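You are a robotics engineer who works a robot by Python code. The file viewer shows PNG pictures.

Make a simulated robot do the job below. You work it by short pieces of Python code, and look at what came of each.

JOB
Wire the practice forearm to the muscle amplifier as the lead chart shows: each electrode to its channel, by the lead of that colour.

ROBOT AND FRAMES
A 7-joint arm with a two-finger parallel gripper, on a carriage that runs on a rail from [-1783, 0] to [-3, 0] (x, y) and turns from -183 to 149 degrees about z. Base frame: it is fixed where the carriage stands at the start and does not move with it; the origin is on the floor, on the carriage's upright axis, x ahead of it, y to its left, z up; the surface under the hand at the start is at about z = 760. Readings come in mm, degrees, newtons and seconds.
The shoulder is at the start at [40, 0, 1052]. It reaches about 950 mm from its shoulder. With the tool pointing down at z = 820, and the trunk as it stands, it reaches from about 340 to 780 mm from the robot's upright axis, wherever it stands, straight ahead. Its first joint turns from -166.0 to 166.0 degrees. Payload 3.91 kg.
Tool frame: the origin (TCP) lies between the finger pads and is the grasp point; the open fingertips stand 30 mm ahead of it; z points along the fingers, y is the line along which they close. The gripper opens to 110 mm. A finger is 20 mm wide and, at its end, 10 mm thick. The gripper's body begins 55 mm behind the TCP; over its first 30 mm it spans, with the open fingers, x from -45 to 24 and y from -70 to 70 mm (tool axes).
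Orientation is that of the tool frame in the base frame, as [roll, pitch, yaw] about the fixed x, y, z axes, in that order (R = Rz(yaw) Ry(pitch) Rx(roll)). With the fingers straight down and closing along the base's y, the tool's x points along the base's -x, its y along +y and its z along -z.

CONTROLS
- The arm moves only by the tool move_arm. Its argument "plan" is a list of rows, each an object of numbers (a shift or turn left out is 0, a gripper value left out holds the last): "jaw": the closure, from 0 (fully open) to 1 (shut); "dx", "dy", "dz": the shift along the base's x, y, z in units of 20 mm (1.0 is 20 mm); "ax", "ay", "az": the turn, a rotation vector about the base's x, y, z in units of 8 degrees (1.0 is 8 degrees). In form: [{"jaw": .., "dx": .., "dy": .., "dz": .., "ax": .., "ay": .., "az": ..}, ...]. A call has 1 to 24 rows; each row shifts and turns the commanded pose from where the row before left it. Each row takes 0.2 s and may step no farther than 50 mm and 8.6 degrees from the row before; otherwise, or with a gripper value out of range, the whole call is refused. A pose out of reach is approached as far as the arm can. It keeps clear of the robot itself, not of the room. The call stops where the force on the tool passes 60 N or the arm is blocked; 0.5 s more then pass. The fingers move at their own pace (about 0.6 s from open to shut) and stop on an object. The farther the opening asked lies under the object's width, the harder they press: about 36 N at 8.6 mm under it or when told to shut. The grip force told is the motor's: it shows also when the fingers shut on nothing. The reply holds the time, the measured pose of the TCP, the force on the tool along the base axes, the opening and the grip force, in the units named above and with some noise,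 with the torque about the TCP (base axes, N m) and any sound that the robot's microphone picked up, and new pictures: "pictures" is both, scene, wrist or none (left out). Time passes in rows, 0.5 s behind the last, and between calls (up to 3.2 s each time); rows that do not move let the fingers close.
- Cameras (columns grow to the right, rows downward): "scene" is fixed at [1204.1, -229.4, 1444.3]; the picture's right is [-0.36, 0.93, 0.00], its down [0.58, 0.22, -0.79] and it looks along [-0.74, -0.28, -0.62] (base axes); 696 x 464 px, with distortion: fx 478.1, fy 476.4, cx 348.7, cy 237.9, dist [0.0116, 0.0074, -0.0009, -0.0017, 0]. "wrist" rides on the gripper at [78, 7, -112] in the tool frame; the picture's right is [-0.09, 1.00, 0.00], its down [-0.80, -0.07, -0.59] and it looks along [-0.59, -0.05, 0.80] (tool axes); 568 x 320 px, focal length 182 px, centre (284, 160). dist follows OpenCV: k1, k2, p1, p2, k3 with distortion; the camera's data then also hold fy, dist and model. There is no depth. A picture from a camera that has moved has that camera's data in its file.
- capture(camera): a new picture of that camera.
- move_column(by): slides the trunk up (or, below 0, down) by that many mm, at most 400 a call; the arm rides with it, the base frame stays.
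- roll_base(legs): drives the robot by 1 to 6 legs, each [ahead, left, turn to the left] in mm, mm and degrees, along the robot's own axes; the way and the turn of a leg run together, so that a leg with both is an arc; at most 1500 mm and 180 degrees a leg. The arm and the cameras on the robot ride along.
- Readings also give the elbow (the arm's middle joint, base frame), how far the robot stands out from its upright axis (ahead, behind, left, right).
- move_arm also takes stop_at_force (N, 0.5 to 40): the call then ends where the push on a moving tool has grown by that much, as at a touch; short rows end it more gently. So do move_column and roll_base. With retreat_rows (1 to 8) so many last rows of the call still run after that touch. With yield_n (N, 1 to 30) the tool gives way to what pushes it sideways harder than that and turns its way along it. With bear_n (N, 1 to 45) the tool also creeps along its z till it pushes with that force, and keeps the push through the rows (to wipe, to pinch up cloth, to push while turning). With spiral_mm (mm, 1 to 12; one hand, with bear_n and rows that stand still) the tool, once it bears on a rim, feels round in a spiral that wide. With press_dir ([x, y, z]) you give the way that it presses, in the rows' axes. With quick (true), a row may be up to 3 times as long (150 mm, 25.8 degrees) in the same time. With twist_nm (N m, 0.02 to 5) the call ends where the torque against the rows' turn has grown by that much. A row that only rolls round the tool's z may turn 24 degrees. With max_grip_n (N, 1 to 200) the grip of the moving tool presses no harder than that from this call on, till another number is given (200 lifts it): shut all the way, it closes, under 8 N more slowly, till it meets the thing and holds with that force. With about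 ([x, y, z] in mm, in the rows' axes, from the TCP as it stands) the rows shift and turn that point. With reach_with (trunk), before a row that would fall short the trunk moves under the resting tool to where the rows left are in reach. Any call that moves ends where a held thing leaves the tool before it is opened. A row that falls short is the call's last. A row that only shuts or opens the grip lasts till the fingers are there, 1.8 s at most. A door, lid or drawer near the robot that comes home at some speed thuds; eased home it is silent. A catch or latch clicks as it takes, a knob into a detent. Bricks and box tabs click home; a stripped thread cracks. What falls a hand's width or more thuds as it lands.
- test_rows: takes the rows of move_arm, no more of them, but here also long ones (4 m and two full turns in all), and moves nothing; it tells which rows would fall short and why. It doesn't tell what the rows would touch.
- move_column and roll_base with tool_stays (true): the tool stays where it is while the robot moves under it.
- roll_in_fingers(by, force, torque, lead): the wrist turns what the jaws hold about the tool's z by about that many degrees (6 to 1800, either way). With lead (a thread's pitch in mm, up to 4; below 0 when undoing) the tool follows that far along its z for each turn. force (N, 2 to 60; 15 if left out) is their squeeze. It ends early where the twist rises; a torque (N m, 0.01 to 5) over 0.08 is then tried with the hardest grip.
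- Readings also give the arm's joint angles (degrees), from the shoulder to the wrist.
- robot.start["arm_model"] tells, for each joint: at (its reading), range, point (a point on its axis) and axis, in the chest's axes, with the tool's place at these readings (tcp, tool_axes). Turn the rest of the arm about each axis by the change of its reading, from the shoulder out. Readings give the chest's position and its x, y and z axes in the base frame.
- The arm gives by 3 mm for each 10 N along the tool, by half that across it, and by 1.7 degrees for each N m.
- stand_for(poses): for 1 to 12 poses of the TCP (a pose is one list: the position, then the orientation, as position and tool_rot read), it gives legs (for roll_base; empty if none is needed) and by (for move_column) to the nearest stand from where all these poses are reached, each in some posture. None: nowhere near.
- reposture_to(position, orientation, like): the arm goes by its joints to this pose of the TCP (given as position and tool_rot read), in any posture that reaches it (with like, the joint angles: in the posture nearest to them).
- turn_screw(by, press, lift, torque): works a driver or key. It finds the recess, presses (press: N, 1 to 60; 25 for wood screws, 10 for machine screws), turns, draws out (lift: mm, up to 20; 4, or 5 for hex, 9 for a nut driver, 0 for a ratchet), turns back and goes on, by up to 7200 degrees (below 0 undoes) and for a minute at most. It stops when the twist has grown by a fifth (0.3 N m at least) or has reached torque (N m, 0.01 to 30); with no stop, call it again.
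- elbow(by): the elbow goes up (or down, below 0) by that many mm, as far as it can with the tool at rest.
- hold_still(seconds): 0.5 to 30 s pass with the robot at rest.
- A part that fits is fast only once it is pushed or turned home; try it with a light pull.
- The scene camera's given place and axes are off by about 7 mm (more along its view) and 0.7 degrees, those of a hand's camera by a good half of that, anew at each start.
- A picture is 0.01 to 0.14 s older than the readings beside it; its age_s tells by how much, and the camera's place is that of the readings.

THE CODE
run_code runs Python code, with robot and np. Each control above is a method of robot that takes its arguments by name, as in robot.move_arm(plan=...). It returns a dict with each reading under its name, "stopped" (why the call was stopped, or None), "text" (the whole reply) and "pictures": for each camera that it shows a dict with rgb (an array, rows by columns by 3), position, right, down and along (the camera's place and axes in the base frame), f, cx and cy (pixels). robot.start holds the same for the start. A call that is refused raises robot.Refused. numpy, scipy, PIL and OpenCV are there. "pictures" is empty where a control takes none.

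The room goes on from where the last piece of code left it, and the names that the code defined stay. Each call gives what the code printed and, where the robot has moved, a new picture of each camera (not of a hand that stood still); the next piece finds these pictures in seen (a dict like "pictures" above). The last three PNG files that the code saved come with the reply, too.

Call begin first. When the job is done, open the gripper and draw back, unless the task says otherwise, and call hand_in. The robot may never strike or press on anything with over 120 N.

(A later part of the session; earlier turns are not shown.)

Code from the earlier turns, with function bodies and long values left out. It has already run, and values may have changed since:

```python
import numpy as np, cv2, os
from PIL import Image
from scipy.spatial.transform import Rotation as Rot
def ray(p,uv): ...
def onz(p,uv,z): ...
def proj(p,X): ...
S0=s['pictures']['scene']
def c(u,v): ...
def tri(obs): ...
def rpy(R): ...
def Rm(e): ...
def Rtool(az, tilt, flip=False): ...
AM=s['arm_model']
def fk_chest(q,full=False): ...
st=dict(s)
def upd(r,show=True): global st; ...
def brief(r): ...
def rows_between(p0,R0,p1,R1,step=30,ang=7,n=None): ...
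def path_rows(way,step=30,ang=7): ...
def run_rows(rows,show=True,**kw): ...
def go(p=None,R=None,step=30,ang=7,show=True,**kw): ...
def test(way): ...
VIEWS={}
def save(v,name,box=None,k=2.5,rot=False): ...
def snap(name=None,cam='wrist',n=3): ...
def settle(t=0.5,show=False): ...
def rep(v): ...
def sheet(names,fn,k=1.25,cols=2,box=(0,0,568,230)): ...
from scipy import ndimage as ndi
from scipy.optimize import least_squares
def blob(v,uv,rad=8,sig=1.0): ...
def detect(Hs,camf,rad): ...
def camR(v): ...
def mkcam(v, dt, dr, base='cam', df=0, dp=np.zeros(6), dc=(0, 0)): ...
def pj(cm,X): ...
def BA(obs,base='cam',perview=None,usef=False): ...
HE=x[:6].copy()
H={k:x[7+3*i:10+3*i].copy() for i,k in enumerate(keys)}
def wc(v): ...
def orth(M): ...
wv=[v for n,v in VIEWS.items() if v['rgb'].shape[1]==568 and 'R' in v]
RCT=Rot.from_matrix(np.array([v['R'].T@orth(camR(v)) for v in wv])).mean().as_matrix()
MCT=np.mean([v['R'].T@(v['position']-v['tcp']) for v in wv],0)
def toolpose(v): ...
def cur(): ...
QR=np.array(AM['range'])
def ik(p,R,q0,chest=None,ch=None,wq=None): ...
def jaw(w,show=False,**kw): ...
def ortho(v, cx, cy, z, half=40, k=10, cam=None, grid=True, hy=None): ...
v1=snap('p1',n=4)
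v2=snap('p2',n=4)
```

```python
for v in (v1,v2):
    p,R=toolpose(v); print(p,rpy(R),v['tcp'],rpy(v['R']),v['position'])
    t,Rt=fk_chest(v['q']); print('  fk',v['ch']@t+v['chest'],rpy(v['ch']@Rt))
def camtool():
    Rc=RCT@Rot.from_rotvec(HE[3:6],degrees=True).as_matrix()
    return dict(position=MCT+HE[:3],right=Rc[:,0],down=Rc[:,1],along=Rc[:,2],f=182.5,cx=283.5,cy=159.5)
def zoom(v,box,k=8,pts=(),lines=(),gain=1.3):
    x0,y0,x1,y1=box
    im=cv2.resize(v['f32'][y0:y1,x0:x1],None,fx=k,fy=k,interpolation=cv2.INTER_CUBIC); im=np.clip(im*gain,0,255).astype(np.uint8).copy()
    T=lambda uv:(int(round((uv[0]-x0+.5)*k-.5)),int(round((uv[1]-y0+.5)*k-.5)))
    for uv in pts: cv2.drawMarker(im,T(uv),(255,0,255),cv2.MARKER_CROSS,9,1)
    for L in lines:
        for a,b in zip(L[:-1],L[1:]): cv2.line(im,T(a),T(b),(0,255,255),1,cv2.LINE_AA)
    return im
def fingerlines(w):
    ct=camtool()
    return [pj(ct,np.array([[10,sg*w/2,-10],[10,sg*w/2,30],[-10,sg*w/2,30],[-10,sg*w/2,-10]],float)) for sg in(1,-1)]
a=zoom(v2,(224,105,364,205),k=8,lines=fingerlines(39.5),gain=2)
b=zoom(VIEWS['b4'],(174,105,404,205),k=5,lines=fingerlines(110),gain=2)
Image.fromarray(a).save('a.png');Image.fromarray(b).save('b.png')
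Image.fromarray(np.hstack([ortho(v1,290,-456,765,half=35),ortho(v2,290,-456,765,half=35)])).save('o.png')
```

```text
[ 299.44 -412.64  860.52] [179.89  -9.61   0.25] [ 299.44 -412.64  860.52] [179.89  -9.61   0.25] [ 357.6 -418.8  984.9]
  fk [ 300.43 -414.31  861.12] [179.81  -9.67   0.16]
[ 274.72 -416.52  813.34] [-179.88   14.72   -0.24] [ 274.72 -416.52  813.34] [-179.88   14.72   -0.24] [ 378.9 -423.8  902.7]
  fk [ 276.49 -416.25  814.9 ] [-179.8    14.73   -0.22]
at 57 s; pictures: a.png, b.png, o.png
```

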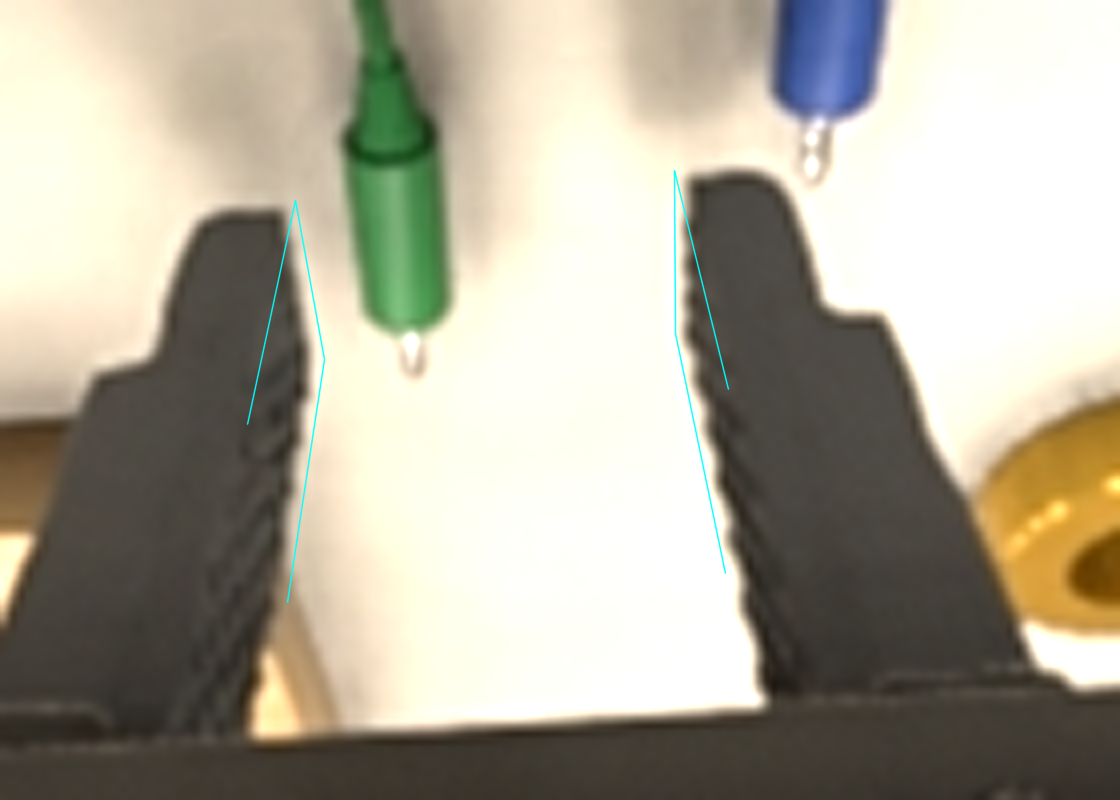

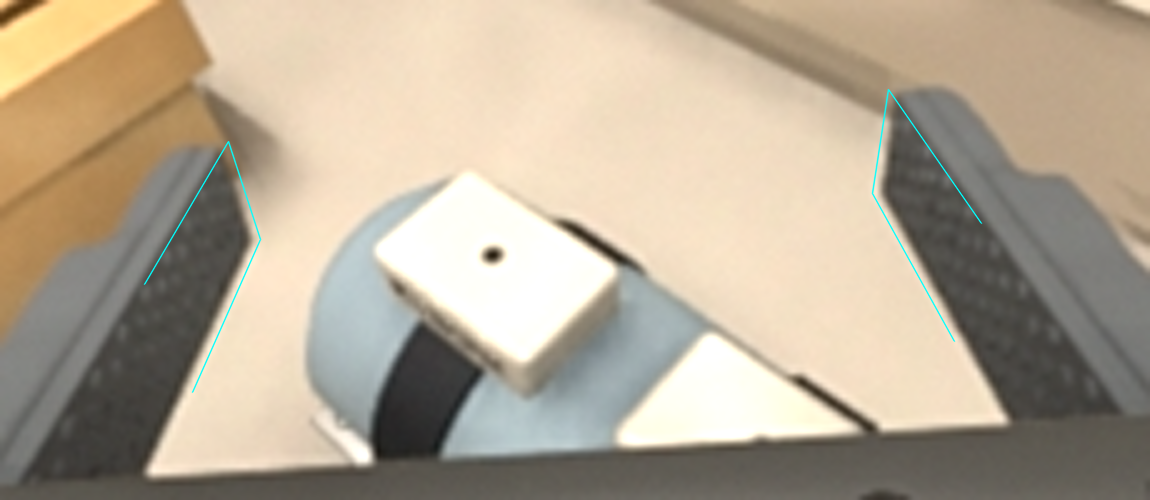

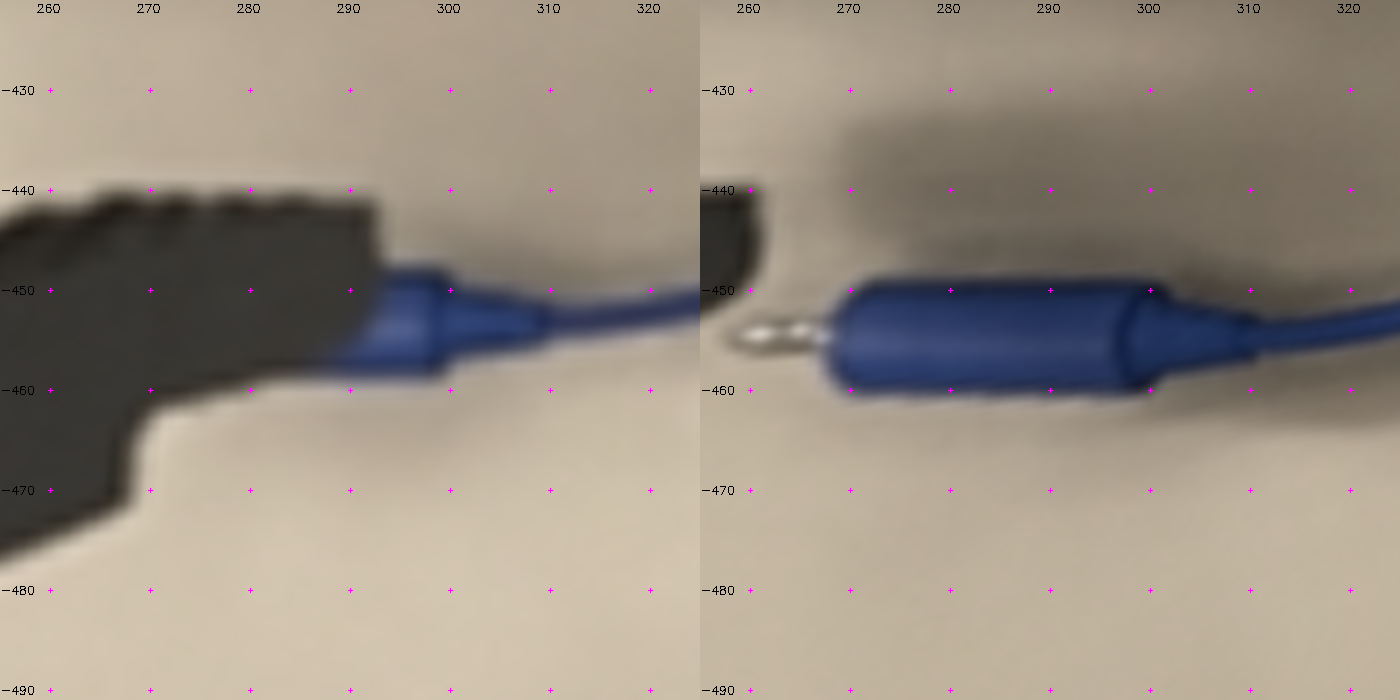

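```python
LB,RB,LP=28.,5.5,14.
def hv(az): return np.array([np.cos(np.radians(az)),np.sin(np.radians(az)),0.])
def pickpose(S,az,th,sl,zc):
    # S: shoulder xy; az: pin direction; low finger corner sl behind the shoulder at height zc
    R=Rtool(az,th,True); L=np.array([S[0],S[1],0])-hv(az)*sl; L[2]=zc
    return L-R@np.array([10,0,30.]),R
def corner():
    p,R=cur(); return p+R@np.array([10,0,30.])
def touch_down(d=8,f=3,step=1.0):
    n=int(np.ceil(d/step))
    return upd(robot.move_arm(plan=[dict(dz=-step/20)]*n,stop_at_force=f))
def fine(p,R,tol=0.35,n=3,show=False):
    for i in range(n):
        p0,R0=cur(); e=np.linalg.norm(p0-p); a=np.degrees(Rot.from_matrix(R@R0.T).magnitude())
        if e<tol and a<0.25: break
        run_rows(rows_between(p0,R0,p,R,step=20,ang=5)+[dict(dx=0.)]*2,show)
    return cur()
jaw(26)
Sg=(242,-403.8); azg=176.5
p,R=pickpose(Sg,azg,15,24,773); fine(p,R)
v=snap('p3',n=4); print(corner())
Image.fromarray(ortho(v,255,-405,765.5,half=35)).save('o.png')
```

```text
[ 265.85 -406.07  773.06]
at 59 s; pictures: scene, wrist, o.png
```

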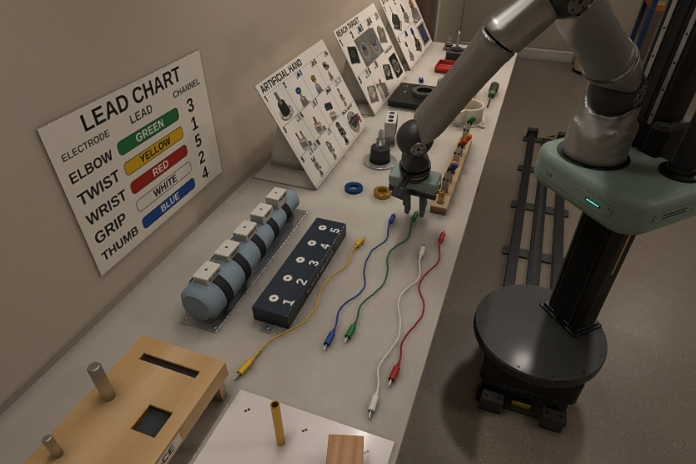

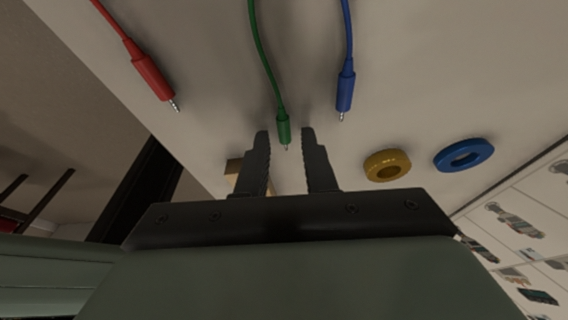

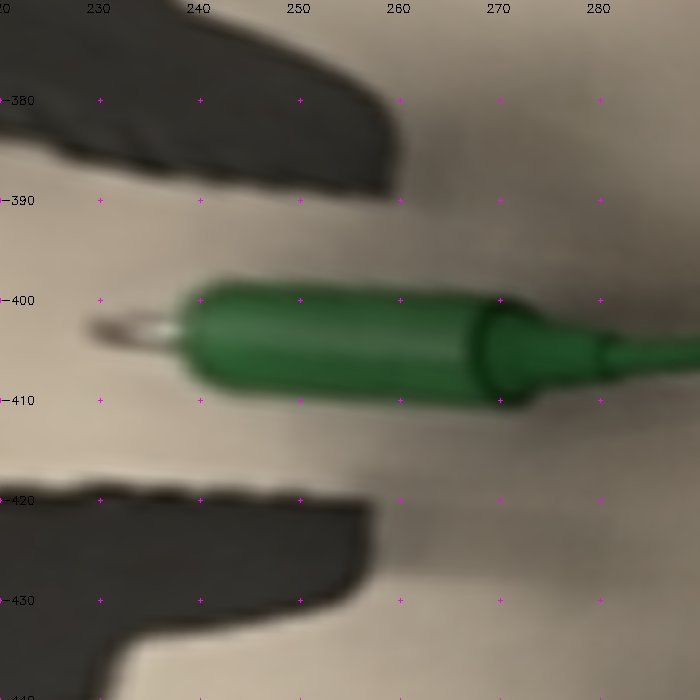

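```python
r=touch_down(18,2.5,1.0); print(corner())
settle(0.6,True); print(corner())
```

```text
t 63.1 pos [264.8, -405.6, 792.1] rot [-179.8, 15.0, -3.6] F [-0.3, -1.4, -0.3] T [0.01, 0.02, -0.01] w 25.9 0.1 q [-14.3, 47.7, -26.8, 110.8, 14.5, 36.2, 119.1] chestz 1052.0 STOP: stopped in row 16: the force on the tool changed by as much as was asked; the commanded pose now lies on the row's line, as far along as the tool got
    ["joints allow a turn about the tool's z of: [90.0, -360.0]", "stopped in row 16: the force on the tool changed by as much as was asked; the commanded pose now lies on the row's line, as far along as the tool got"]
[ 263.87 -405.22  759.45]
t 63.7 pos [264.7, -405.6, 792.1] rot [-179.8, 15.0, -3.6] F [-1.1, -0.4, 0.6] T [-0.02, 0.03, -0.01] w 25.9 0.1 q [-14.3, 47.7, -26.8, 110.8, 14.5, 36.2, 119.1] chestz 1052.0  
    ['mean force: [0.22, 0.02, 0.23]']
[ 263.79 -405.19  759.43]
at 64 s; pictures: scene, wrist
```

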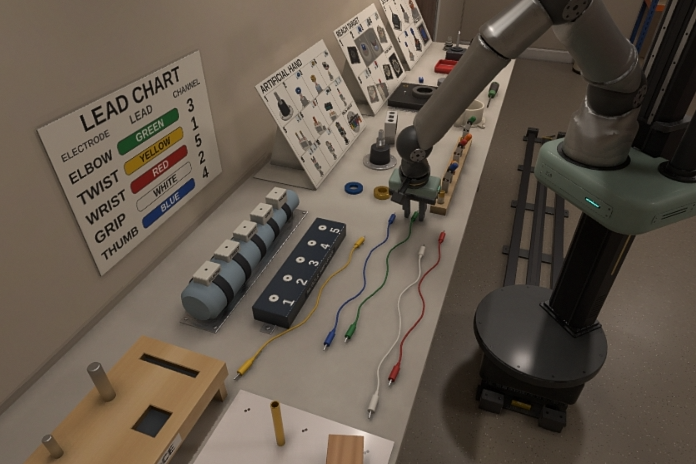

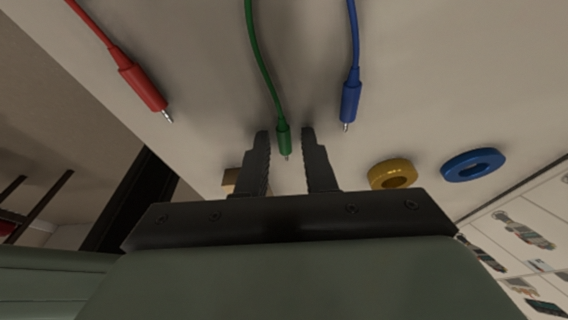

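```python
def mv(d=(0,0,0),n=1,still=2,show=True,**kw):
    d=np.array(d,float)/n/20
    return upd(robot.move_arm(plan=[dict(dx=d[0],dy=d[1],dz=d[2])]*n+[dict(dx=0.)]*still,**kw),show)
def brief(r):
    ex=[l for l in r['text'].split('\n') if l.split(':')[0] not in ('time_s','position','tool_rot','ft_force','ft_torque','grip_width','gripper_force','joint angles','elbow','trunk travel left (down, up)','robot x, y, heading','stands out','chest position','chest axes',"joints allow a turn about the tool's z of")]
    print('t',r['time_s'],'pos',r['position'],'rot',r['tool_rot'],'F',r['ft_force'],'T',r['ft_torque'],'w',r['grip_width'],r['gripper_force'],'q',r['joint angles'],ex or '')
for i in range(3):
    mv((0,0,-0.5),still=3); print(corner())
    if st['ft_force'][2]>2.5: break
```

```text
t 64.7 pos [265.2, -406.2, 790.8] rot [-179.8, 15.0, -3.6] F [0.8, 0.1, -0.5] T [0.01, 0.03, 0.01] w 25.9 0.1 q [-14.2, 47.8, -26.8, 110.6, 14.5, 36.3, 119.1] ['mean force: [-0.51, -0.15, 0.14]']
[ 266.74 -405.35  759.12]
t 65.6 pos [265.1, -406.0, 790.8] rot [-180.0, 14.9, -3.6] F [0.7, -2.7, 3.7] T [-0.09, 0.0, 0.0] w 26.3 0.7 q [-14.3, 47.7, -26.9, 110.8, 14.6, 36.0, 119.1] ['mean force: [0.51, -2.07, 2.32]']
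[ 264.98 -407.41  758.9 ]
at 66 s; pictures: scene, wrist
```

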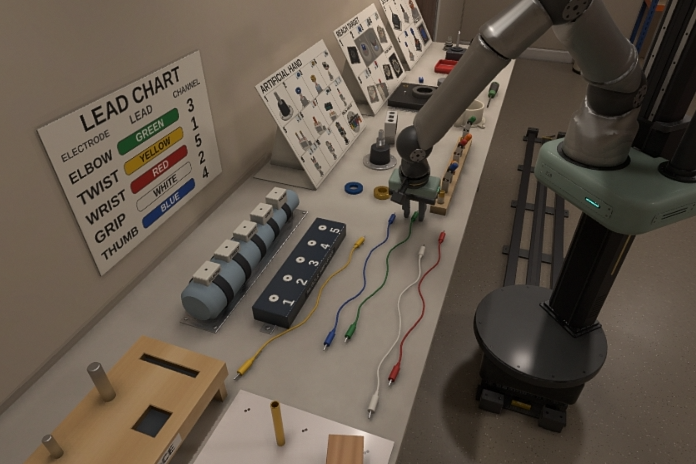

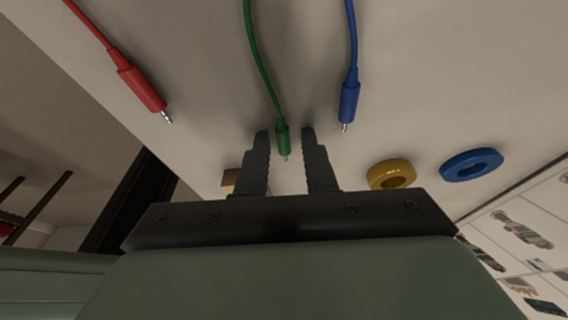

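```python
def bluecent(v):
    f=v['f32']; m=np.clip(f[...,2]-f[...,0],0,None); m[:80]=0; m[125:]=0; m[:,:330]=0; m[:,370:]=0
    return np.array(ndi.center_of_mass(m)[::-1])
def ringcent(v):
    f=v['f32']; m=np.clip(f[...,2]-f[...,0],0,None); m[:135]=0; m[195:]=0; m[:,:430]=0; m[:,520:]=0
    return np.array(ndi.center_of_mass(m)[::-1])
def rep2():
    v=snap(n=3); uv=ringcent(v); print('read',st['position'],st['tool_rot'],'cam',v['tcp'],rpy(v['R']),'ring px',uv,'->',onz(wc(v),uv,763)[:2],'fk',(v['ch']@fk_chest(v['q'])[0]+v['chest']))
rep2()
for d in [(0,0,2),(0,0,0),(0,0,0),(0,0,0.5),(0,0,-0.5),(0,0,0.5),(0,0,0)]:
    mv(d,still=3,show=False); rep2()
for i in range(3): settle(); rep2()
```

```text
read [265.1, -406.0, 790.8] [-180.0, 14.9, -3.6] cam [ 263.03 -407.27  790.46] [179.98  14.9   -3.66] ring px [470.22 164.66] -> [ 184.7  -594.55] fk [ 264.18 -406.66  791.7 ]
read [264.0, -405.4, 793.4] [-179.8, 15.0, -3.6] cam [ 263.5  -406.4   791.85] [-179.75   14.93   -3.57] ring px [471.1  164.03] -> [ 185.44 -594.65] fk [ 263.94 -406.02  792.48]
read [264.1, -405.5, 793.4] [-179.9, 15.0, -3.6] cam [ 263.61 -406.43  791.83] [-179.77   14.93   -3.57] ring px [470.93 164.07] -> [ 185.48 -594.6 ] fk [ 263.94 -406.02  792.48]
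read [264.1, -405.5, 793.4] [-179.8, 15.0, -3.6] cam [ 263.51 -406.43  791.83] [-179.76   14.93   -3.57] ring px [470.97 164.07] -> [ 185.38 -594.62] fk [ 263.94 -406.02  792.48]
read [264.1, -405.5, 793.4] [-179.8, 15.0, -3.6] cam [ 263.61 -406.43  791.83] [-179.76   14.92   -3.57] ring px [470.93 164.08] -> [ 185.49 -594.58] fk [ 263.94 -406.02  792.48]
read [264.1, -406.1, 792.3] [-179.9, 15.0, -3.6] cam [ 261.9  -406.47  792.77] [-179.81   14.95   -3.7 ] ring px [471.19 163.49] -> [ 182.66 -595.82] fk [ 263.28 -406.43  792.48]
read [264.0, -405.0, 793.0] [-179.8, 15.0, -3.6] cam [ 262.88 -406.39  793.01] [-179.73   15.02   -3.61] ring px [470.81 163.37] -> [ 184.09 -595.33] fk [ 263.07 -406.19  793.18]
read [264.0, -405.0, 793.0] [-179.9, 15.0, -3.6] cam [ 262.88 -406.39  793.01] [-179.73   15.02   -3.61] ring px [470.79 163.36] -> [ 184.09 -595.31] fk [ 263.07 -406.19  793.18]
read [264.0, -405.0, 793.0] [-179.9, 15.0, -3.6] cam [ 262.88 -406.29  793.01] [-179.73   15.02   -3.61] ring px [470.79 163.37] -> [ 184.09 -595.21] fk [ 263.07 -406.19  793.18]
read [264.0, -405.0, 793.0] [-179.9, 15.0, -3.6] cam [ 262.88 -406.29  793.01] [-179.73   15.02   -3.61] ring px [470.8  163.36] -> [ 184.09 -595.22] fk [ 263.07 -406.19  793.18]
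read [264.0, -405.0, 793.0] [-179.8, 15.0, -3.6] cam [ 262.88 -406.29  793.01] [-179.73   15.02   -3.61] ring px [470.8  163.37] -> [ 184.07 -595.23] fk [ 263.07 -406.19  793.18]
at 73 s; pictures: scene, wrist
```

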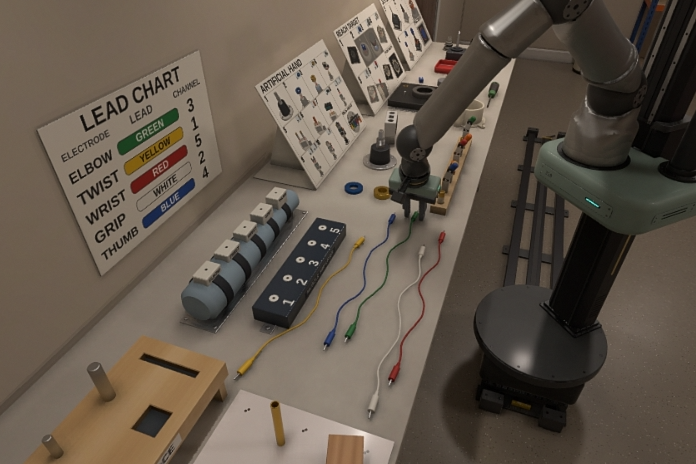

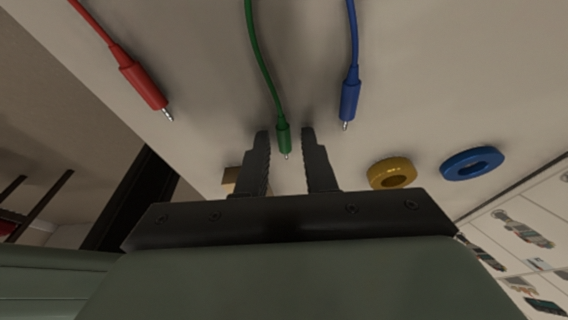

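```python
def cur():
    p=robot.capture(camera='wrist')['pictures']['wrist']; pc,Rc=toolpose(p)
    pr,Rr=np.array(st['position'],float),Rm(st['tool_rot'])
    t,Rt=fk_chest(st['joint angles']); pf=np.array(st['chest axes']).T@t+np.array(st['chest position'])-np.array([.4,-.4,.4])
    return 0.35*pc+0.4*pr+0.25*pf, Rot.from_matrix(np.array([Rc,Rr])).mean().as_matrix()
CT=camtool()
def wc(v):
    p,R=v['tcp'],v['R']
    return dict(position=p+R@CT['position'],right=R@CT['right'],down=R@CT['down'],along=R@CT['along'],f=182.5,cx=283.5,cy=159.5)
mv((0,0,-1.3),still=3); print(corner())
jaw(0,True); settle(0.5,True)
v=snap('g_hold0',n=4); print(corner())
mv((0,0,30),n=4); v2=snap('g_hold1',n=4)
def pluglines(S,d,ct=None):
    # outline of the plug (shoulder S, pin direction d) for a camera
    ct=ct or CT; S=np.array(S,float); d=np.array(d,float); d=d/np.linalg.norm(d)
    w=np.cross(d,S-ct['position']); w/=np.linalg.norm(w); u=np.cross(w,d)
    th=np.linspace(0,2*np.pi,25)[:,None]; ring=np.cos(th)*w+np.sin(th)*u
    L=[S+RB*ring,S-LB*d+RB*ring,np.array([S+RB*w,S-LB*d+RB*w]),np.array([S-RB*w,S-LB*d-RB*w]),np.array([S+2*w,S+(LP-2)*d+2*w,S+LP*d,S+(LP-2)*d-2*w,S-2*w])]
    return [pj(ct,l) for l in L]
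def inhand(th,sl,h):
    # plug shoulder and pin direction in the tool frame; axis h above the low corner
    t=np.radians(th); d=np.array([-np.cos(t),0,np.sin(t)]); up=np.array([-np.sin(t),0,-np.cos(t)])
    return np.array([10,0,30.])+d*sl+up*h,d
Sh,dh=inhand(15,23,4.9)
box=(254,105,314,175)
Image.fromarray(np.hstack([zoom(v,box,k=8,gain=2),zoom(v2,box,k=8,gain=2),zoom(v2,box,k=8,gain=2,lines=pluglines(Sh,dh))])).save('a.png')
```

```text
t 74.3 pos [264.1, -405.4, 791.9] rot [-179.9, 15.0, -3.6] F [0.2, -0.3, 0.5] T [0.01, -0.01, 0.01] w 25.8 0.1 q [-14.3, 47.6, -26.9, 110.8, 14.6, 36.2, 119.0] ['mean force: [-0.14, 0.06, -0.1]']
[ 265.55 -405.72  760.45]
t 74.9 pos [264.1, -405.3, 791.9] rot [-179.9, 15.0, -3.6] F [-0.5, 0.0, -1.6] T [-0.04, -0.05, 0.05] w 10.8 36.4 q [-14.3, 47.6, -26.9, 110.8, 14.6, 36.2, 119.0] ['mean force: [-0.27, -0.2, 0.14]']
t 75.4 pos [264.0, -405.3, 791.8] rot [-179.8, 15.0, -3.6] F [-0.2, -0.4, -0.2] T [0.0, 0.06, -0.02] w 10.8 36.2 q [-14.3, 47.7, -26.9, 110.8, 14.6, 36.2, 119.0] ['mean force: [-0.08, 0.32, 0.05]']
[ 265.42 -405.56  760.21]
t 76.7 pos [264.5, -405.6, 822.3] rot [-179.9, 15.0, -3.6] F [-0.3, -0.1, -0.4] T [0.0, -0.01, 0.0] w 10.8 35.8 q [-15.7, 44.1, -28.8, 111.4, 13.3, 39.3, 119.3] ['mean force: [-0.24, -0.6, -0.16]']
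at 77 s; pictures: scene, wrist, a.png
```

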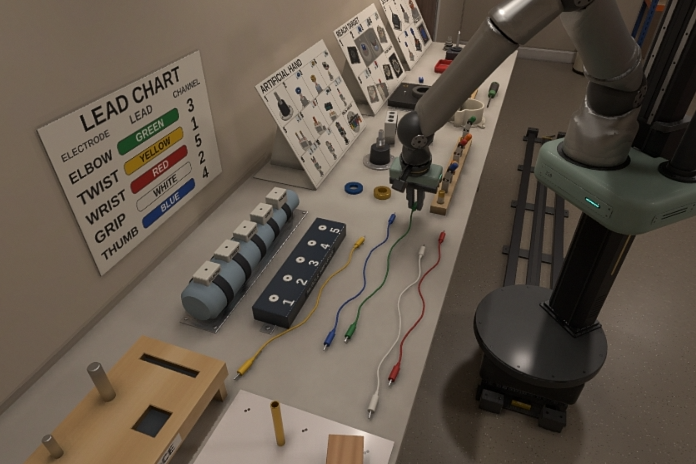

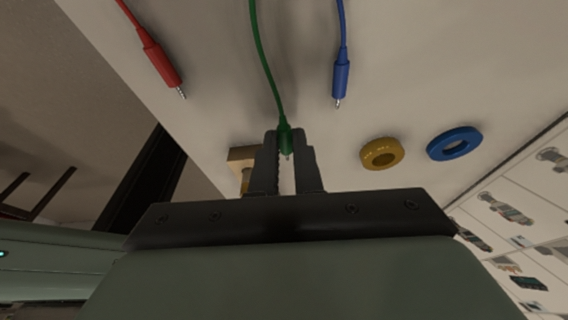

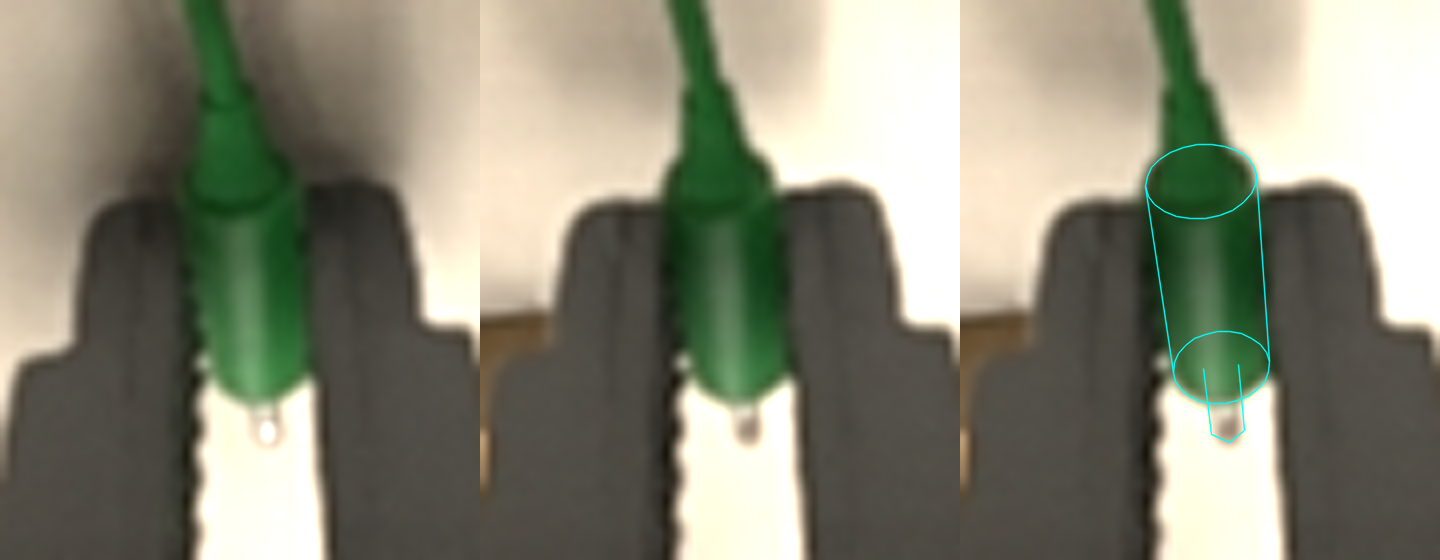

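```python
def inspose(Hp,az,gap,Sh,dh):
    # pose with the plug upright, its tip gap mm above point Hp
    T=np.degrees(np.arctan2(-dh[0],dh[2])); R=Rtool(az,T)
    tip=Sh+dh*LP
    return np.array(Hp)+[0,0,gap]-R@tip,R
def simq(way,n=6):
    p,R=cur(); q=np.array(st['joint angles'])
    for p1,R1 in way:
        p1=np.array(p1,float); rv=Rot.from_matrix(R1@R.T).as_rotvec()
        for i in range(1,n+1):
            q,e=ik(p+(p1-p)*i/n,Rot.from_rotvec(rv*i/n).as_matrix()@R,q,wq=np.array([.01]*7))
        print('  q',q,round(e,2)); p,R=p1,R1
pe,Re=inspose(H['e1'],-35,20,Sh,dh); print(pe)
way=[((330,-420,900),Rtool(0,10)),((450,-470,940),Rtool(-5,55)),((590,-600,950),Rtool(-20,75)),(pe+[0,0,25],Re),(pe,Re),(pe-[0,0,36],Re)]
print(test(way)['text']); simq(way)
run_rows(path_rows(way[:2],step=20,ang=5))
```

```text
[ 664.22 -685.4   913.51]
every row is in reach
  q [ -1.94  30.71 -14.82 112.11  27.91  35.57 101.39] 0.0
  q [ 28.49  38.86  19.14 107.84  89.62  32.02  43.22] 0.0
  q [ 20.48  59.8   21.77  75.77 119.1   30.1   27.27] 0.0
  q [ 10.61  77.59  23.47  38.43 120.01   9.49  33.2 ] 0.0
  q [  9.96  80.2   22.24  36.7  122.13  10.83  31.68] 0.0
  q [  9.25  84.79  22.05  32.76 121.54  11.93  31.73] 0.0
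t 80.4 pos [450.7, -470.5, 941.6] rot [179.9, -55.0, -5.0] F [0.6, -0.4, -0.6] T [0.01, 0.03, -0.01] w 10.8 36.2 q [33.4, 40.2, 25.6, 107.7, 87.0, 28.4, 43.5]
at 80 s; pictures: scene, wrist
```

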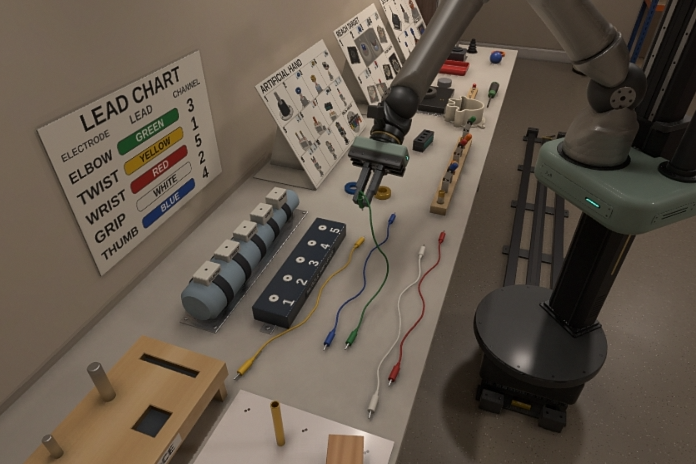

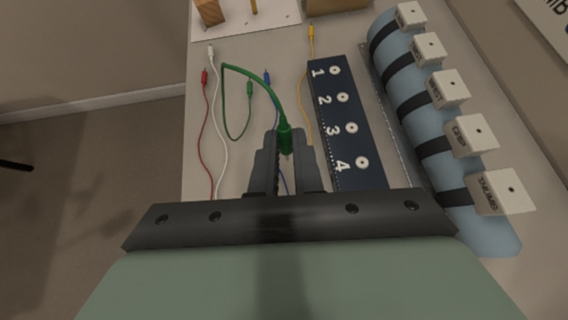

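```python
def calib_scene():
    global SC
    v=dict(S0); v['f32']=S0['rgb'].astype(np.float32)
    o=[]
    for k,uv in dict(c1=(454,512),c2=(510,432),c3=(560,358),c4=(607,291),c5=(650,231),e1=(185,398),e2=(265,308),e3=(339,228),e4=(404,157),e5=(463,90)).items():
        b=blob(v,c(*uv),1,0.8); o.append((H[k],b[0]))
    Rc=orth(camR(S0))
    def mk(x):
        R=Rc@Rot.from_rotvec(x[3:],degrees=True).as_matrix(); d={k:S0[k] for k in('f','fy','cx','cy','dist')}
        d.update(position=S0['position']+x[:3],right=R[:,0],down=R[:,1],along=R[:,2]); return d
    f=lambda x:np.concatenate([(proj(mk(x),np.array([a for a,b in o]))-np.array([b for a,b in o])).ravel()/0.2,x[:3]/7,x[3:]/0.7])
    s_=least_squares(f,np.zeros(6)); SC=mk(s_.x); print(s_.x,np.abs(s_.fun[:20]).max()*.2)
calib_scene()
run_rows(path_rows(way[2:4],step=20,ang=5)); settle()
def look(Hk=None,Sh_=None,dh_=None,fn='a.png',k=8):
    v=snap('last',n=4); sc=snap('lasts',cam='scene',n=4)
    p,R=v['tcp'],v['R']; pts=[];spts=[];L=[];SL=[]
    if Hk is not None:
        pts=[pj(wc(v),H[Hk])]; spts=[proj(SC,H[Hk])]
    if Sh_ is not None:
        L=pluglines(Sh_,dh_); tip=p+R@(Sh_+dh_*LP); SL=[proj(SC,np.array([tip,p+R@(Sh_-dh_*LB)]))]
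        print('tip',tip,'dir',R@dh_, '' if Hk is None else ('tip-hole',tip-H[Hk]))
    a=zoom(v,(244,100,324,200),k=k,pts=pts,lines=L,gain=1.5)
    u=proj(SC,p+R@np.array([0,0,25.])).astype(int)
    b=zoom(sc,(u[0]-45,u[1]-55,u[0]+45,u[1]+45),k=k,pts=spts+[q for l in SL for q in l],gain=1.5)
    Image.fromarray(np.hstack([a,b])).save(fn); return v
v=look('e1',Sh,dh)
```

```text
[11.18  5.78  8.96 -0.17  0.55  0.4 ] 0.1714042465510488
t 84.8 pos [664.3, -684.3, 938.0] rot [178.6, -74.9, -33.3] F [0.1, 0.0, -0.8] T [0.0, 0.03, 0.01] w 10.7 35.8 q [12.4, 78.0, 28.7, 39.1, 121.0, 8.2, 26.8] 
tip [ 685.04 -700.01  903.41] dir [-0. -0. -1.] ('tip-hole', array([-1.03,  0.68, 45.01]))
at 85 s; pictures: scene, wrist, a.png
```

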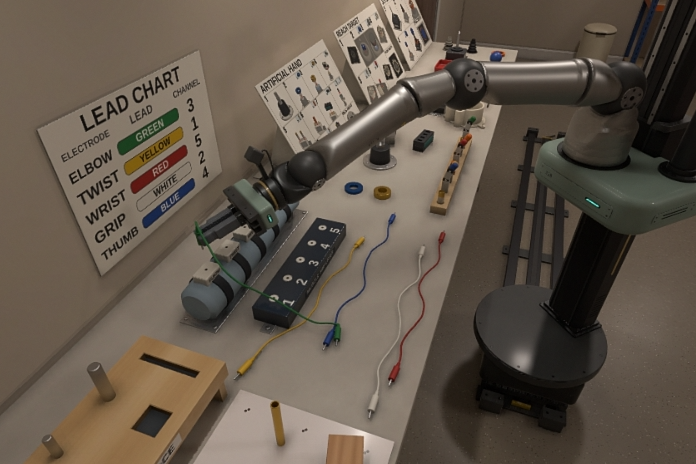

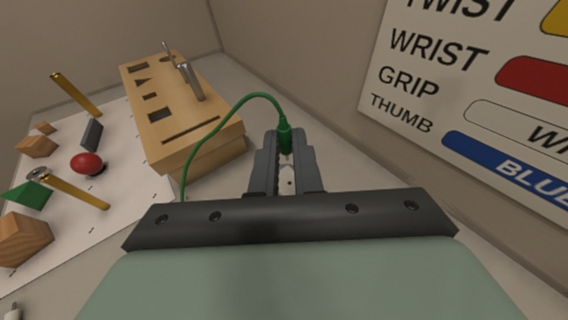

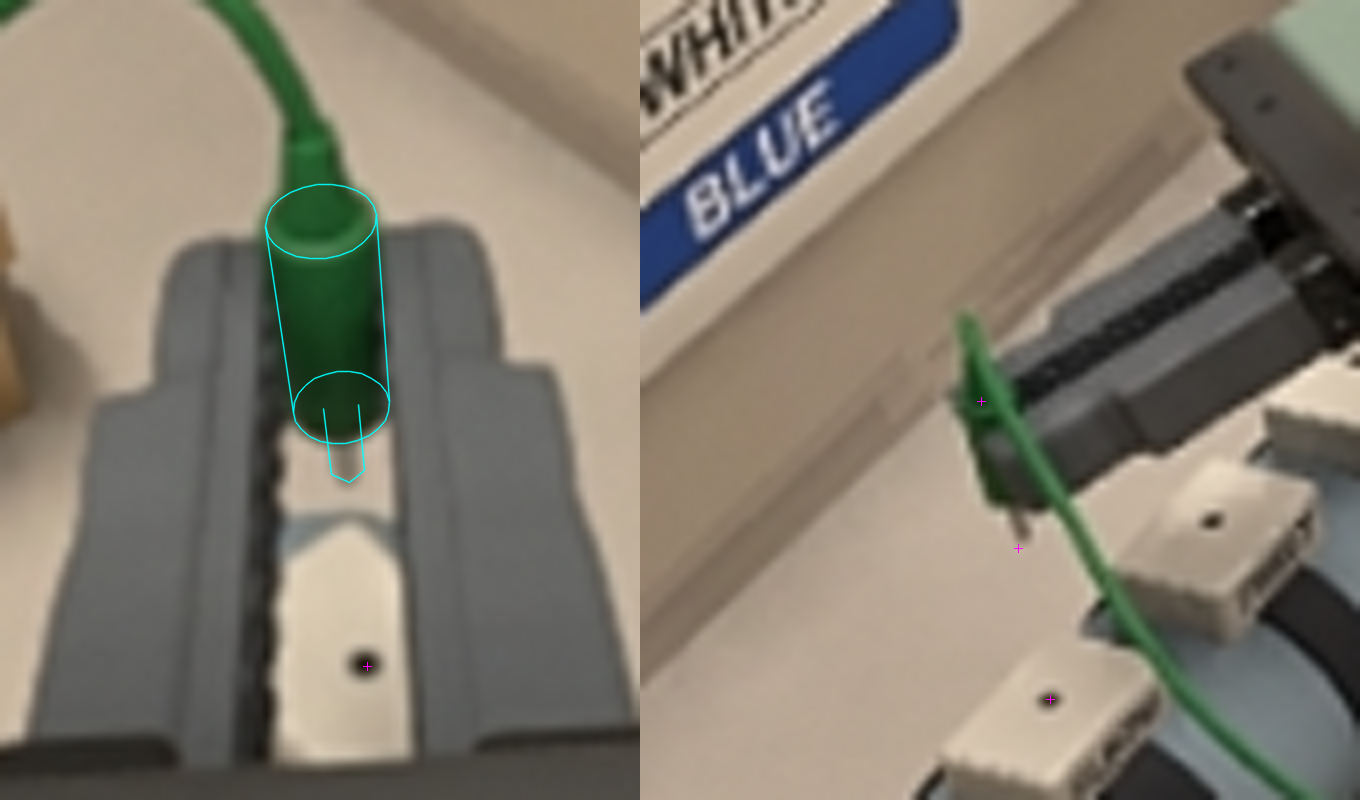

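```python
def holeoff(Hk,Sh_,dh_,v=None,pr=True):
    v=v or snap(n=4); cm=wc(v); uv=pj(cm,H[Hk]); b=blob(v,uv,3)
    tip=v['tcp']+v['R']@(Sh_+dh_*LP)
    if b is None: print('no hole',uv); return None
    X=onz(cm,b[0],H[Hk][2]); 
    if pr: print('hole px',b[0],'score',round(b[1],1),'seen-map',(X-H[Hk])[:2],'hole-tip seen',X-tip,'map',H[Hk]-tip)
    return X-tip,H[Hk]-tip,b[1]
o=holeoff('e1',Sh,dh)
mv((o[0][0],o[0][1],-20),n=3); o=holeoff('e1',Sh,dh)
mv((0,0,-12),n=3); o=holeoff('e1',Sh,dh)
mv((0,0,-6),n=2); o=holeoff('e1',Sh,dh)
v=look('e1',Sh,dh)
```

```text
hole px [289.13 182.58] score 23.0 seen-map [0.49 0.12] hole-tip seen [  1.52  -0.56 -45.01] map [  1.03  -0.68 -45.01]
t 86.4 pos [666.2, -685.2, 916.6] rot [178.5, -74.9, -33.2] F [0.7, -0.6, -0.7] T [0.0, 0.03, 0.01] w 10.7 36.1 q [12.0, 81.2, 29.9, 36.2, 118.3, 8.3, 27.7] ['mean force: [-0.31, -0.35, 0.08]']
hole px [288.65 174.29] score 19.6 seen-map [-0.23  0.96] hole-tip seen [ -1.24   0.71 -23.16] map [ -1.01  -0.24 -23.16]
t 87.5 pos [664.5, -685.3, 905.7] rot [178.5, -74.9, -33.2] F [0.1, 0.7, 0.0] T [-0.02, 0.01, 0.02] w 10.7 36.2 q [11.7, 82.4, 29.6, 35.3, 118.6, 8.9, 27.4] ['mean force: [0.28, -0.14, -0.34]']
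hole px [287.79 167.73] score 17.4 seen-map [0.11 0.47] hole-tip seen [ -0.38   0.43 -12.33] map [ -0.5   -0.04 -12.33]
t 88.4 pos [665.9, -685.5, 899.8] rot [178.5, -74.9, -33.2] F [1.4, -0.8, -0.3] T [0.04, -0.01, 0.04] w 10.7 36.0 q [11.5, 82.8, 28.8, 35.3, 120.3, 9.5, 26.4] ['mean force: [-0.35, -0.09, 0.05]']
hole px [287.69 163.49] score 15.2 seen-map [ 0.66 -0.08] hole-tip seen [-0.02 -0.17 -6.02] map [-0.68 -0.09 -6.02]
tip [ 686.74 -700.6   864.42] dir [-0.01 -0.   -1.  ] ('tip-hole', array([0.68, 0.09, 6.02]))
at 89 s; pictures: scene, wrist, a.png
```

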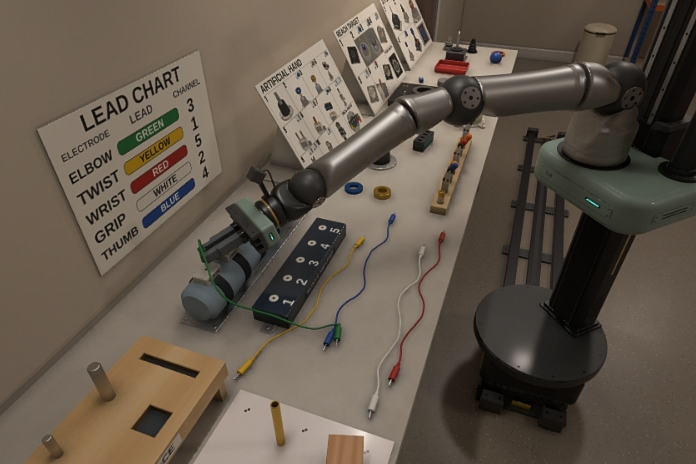

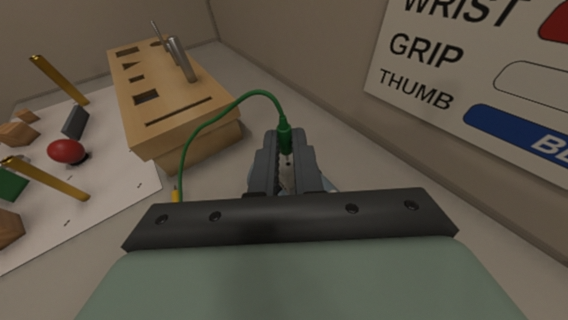

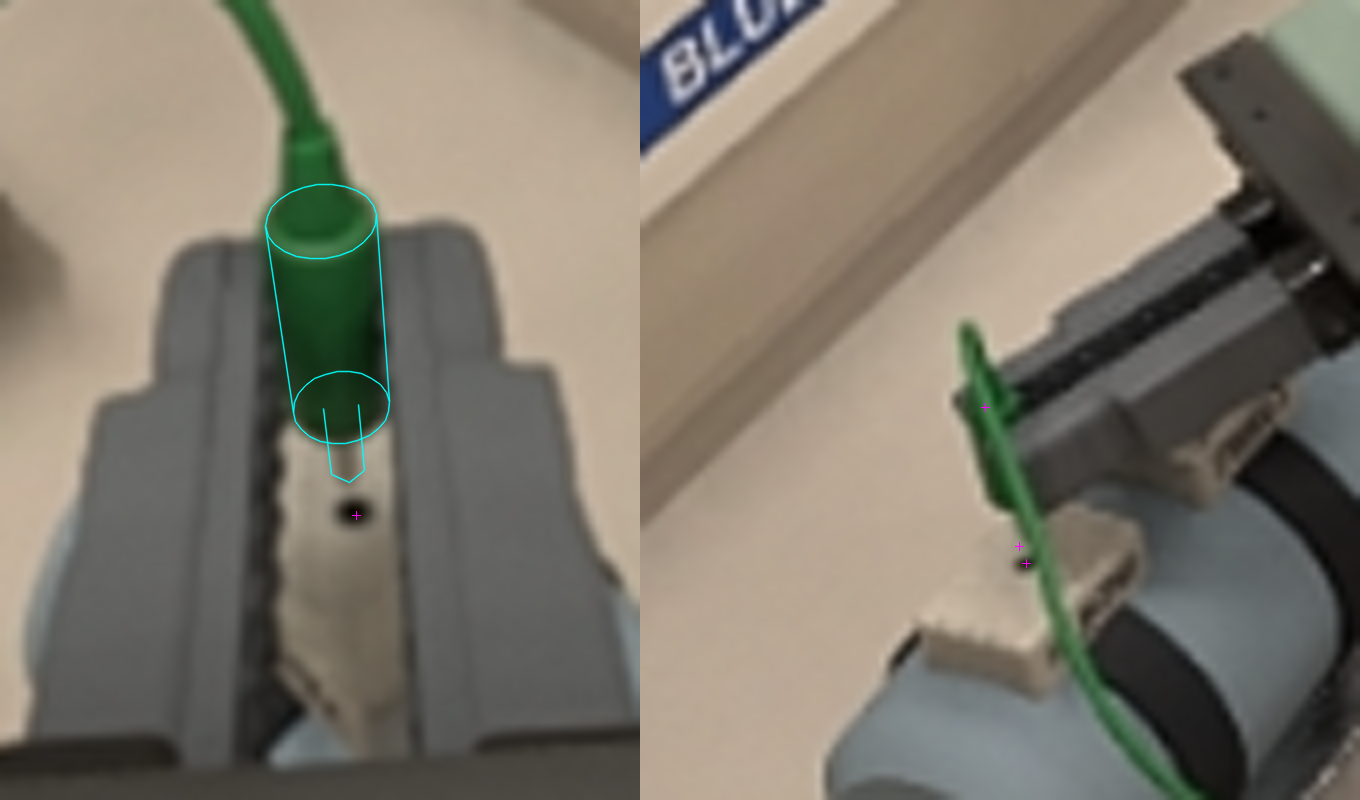

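```python
def mf():
    return np.array(st.get('mean force',st['ft_force']),float)
def tipnow(Sh_,dh_):
    p,R=cur(); return p+R@(Sh_+dh_*LP)
def stepdown(Hk,Sh_,dh_,steps,fmax=10):
    for d in steps:
        mv((0,0,-d),still=3,show=False); F=mf()
        print('step',d,'tip-hole',tipnow(Sh_,dh_)-H[Hk],'F',F,'T',st['ft_torque'],'w',st['grip_width'],st['stopped'] or '',[l for l in st['text'].split('\n') if 'sound' in l or 'heard' in l or 'click' in l] or '')
        if np.linalg.norm(F)>fmax or st['stopped']: break
stepdown('e1',Sh,dh,[3,1.5,1.5,1,1,1,1,1],fmax=6)
v=look('e1',Sh,dh)
```

```text
step 3 tip-hole [0.53 0.47 3.36] F [-0.06 -0.07  0.07] T [0.0, -0.01, -0.03] w 10.7  
step 1.5 tip-hole [0.57 0.77 2.04] F [-0.13  0.21 -0.42] T [0.0, 0.0, -0.03] w 10.7  
step 1.5 tip-hole [0.22 0.35 0.73] F [ 0.09  0.13 -0.21] T [0.01, 0.01, 0.02] w 10.8  
step 1 tip-hole [ 0.28  0.47 -0.78] F [-0.32 -0.1  -0.1 ] T [-0.04, 0.03, -0.03] w 10.8  
step 1 tip-hole [-0.28  0.58 -1.57] F [ 0.15 -0.04 -0.56] T [-0.02, -0.01, 0.0] w 10.8  
step 1 tip-hole [ 0.45  0.92 -2.21] F [ 0.28 -0.38  0.61] T [0.0, -0.03, -0.02] w 10.8  
step 1 tip-hole [ 0.87  0.13 -2.92] F [ 0.8  -0.16  2.13] T [-0.03, -0.07, 0.02] w 10.8  
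step 1 tip-hole [ 1.07  0.32 -5.31] F [ 1.95 -1.82  2.69] T [-0.1, -0.13, 0.0] w 10.8  
tip [ 687.14 -700.37  853.09] dir [-0.   -0.01 -1.  ] ('tip-hole', array([ 1.07,  0.32, -5.31]))
at 96 s; pictures: scene, wrist, a.png
```

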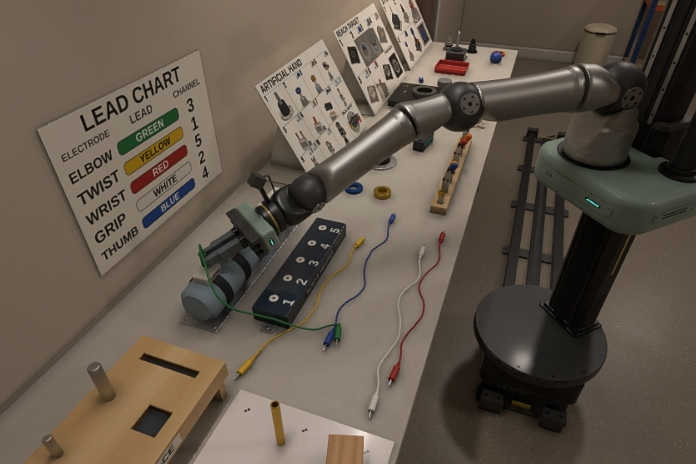

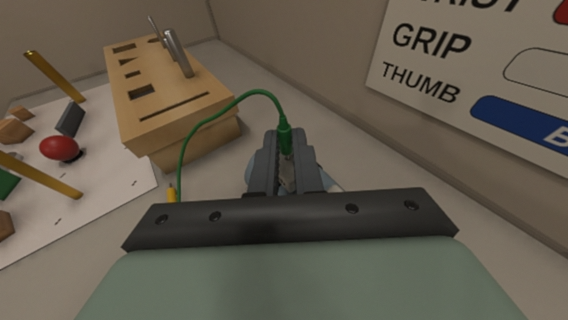

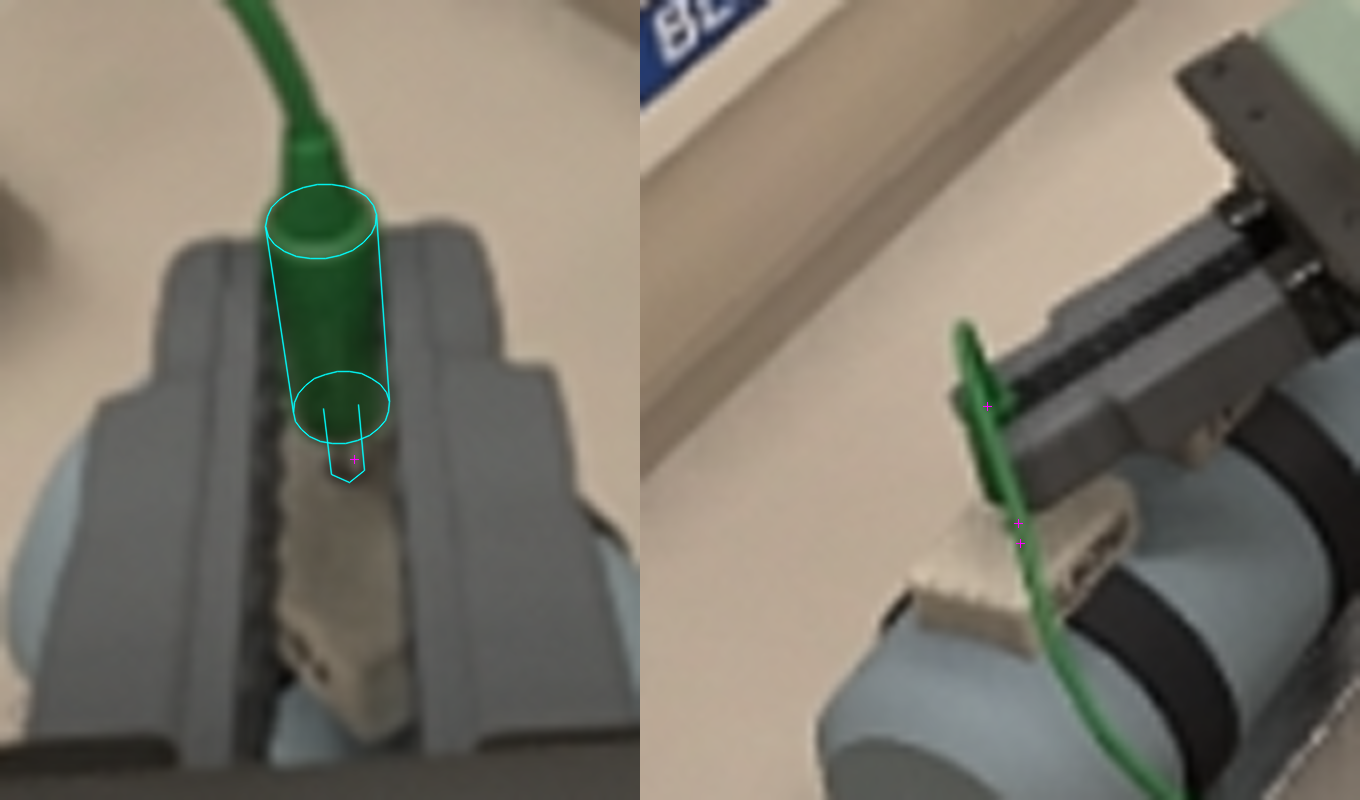

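```python
def stepdown(Hk,Sh_,dh_,steps,fmax=10,g=0.18):
    F=mf(); out=[]
    for d in steps:
        lat=np.clip(F[:2]*g,-.7,.7) if np.linalg.norm(F[:2])>0.8 else np.zeros(2)
        mv((lat[0],lat[1],-d),still=3,show=False); F=mf(); e=tipnow(Sh_,dh_)-H[Hk]; out.append((e,F))
        print('step',d,'tip-hole',e,'F',F,'T',st['ft_torque'],'w',st['grip_width'],st['stopped'] or '',[l for l in st['text'].split('\n') if 'sound' in l or 'heard' in l or 'click' in l] or '')
        if np.linalg.norm(F)>fmax or st['stopped']: break
    return out
stepdown('e1',Sh,dh,[1]*14,fmax=14)
v=look('e1',Sh,dh)
```

```text
step 1 tip-hole [ 1.26  0.09 -5.43] F [ 4.   -2.92  2.58] T [-0.1, -0.18, -0.02] w 10.8  
step 1 tip-hole [ 1.22  0.13 -5.88] F [-0.21  1.77  2.21] T [0.0, -0.06, 0.04] w 10.8  
step 1 tip-hole [ 1.95 -0.58 -6.46] F [0.14 0.7  3.16] T [-0.04, -0.07, -0.01] w 10.8  
step 1 tip-hole [ 1.37 -0.34 -8.52] F [-2.05  0.18  2.22] T [0.01, 0.02, 0.0] w 10.8  
step 1 tip-hole [ 1.38  0.04 -8.61] F [-1.05  0.21  1.86] T [-0.04, -0.06, 0.0] w 10.8  
step 1 tip-hole [ 0.94 -0.49 -9.62] F [-0.26  0.56  3.04] T [-0.02, -0.06, 0.0] w 10.8  
step 1 tip-hole [ 0.94 -0.51 -9.75] F [-0.33  0.64  4.02] T [-0.02, -0.05, 0.03] w 10.8  
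step 1 tip-hole [ 1.73 -0.66 -9.47] F [-1.    1.04  4.23] T [-0.06, -0.08, 0.02] w 10.8  
step 1 tip-hole [ 1.58 -0.56 -9.85] F [ 0.83 -1.4   5.18] T [-0.08, -0.14, -0.02] w 10.8  
step 1 tip-hole [  1.24   0.03 -10.35] F [ 0.82 -0.9   5.77] T [-0.15, -0.17, -0.06] w 10.8  
step 1 tip-hole [  1.04   0.01 -11.13] F [ 0.46 -1.14  7.17] T [-0.14, -0.18, 0.02] w 10.8  
step 1 tip-hole [  1.37   0.48 -11.49] F [-1.62  1.88  8.97] T [-0.1, -0.15, 0.02] w 10.8  
step 1 tip-hole [  1.72  -0.42 -14.63] F [-1.19  1.42  6.92] T [-0.07, -0.11, 0.02] w 10.8  ['heard: snap']
step 1 tip-hole [  2.23   0.3  -15.76] F [-1.    1.32  7.18] T [-0.05, -0.12, 0.01] w 10.8  
tip [ 688.3  -700.39  842.64] dir [ 0.01 -0.   -1.  ] ('tip-hole', array([  2.23,   0.3 , -15.76]))
at 108 s; pictures: scene, wrist, a.png
```

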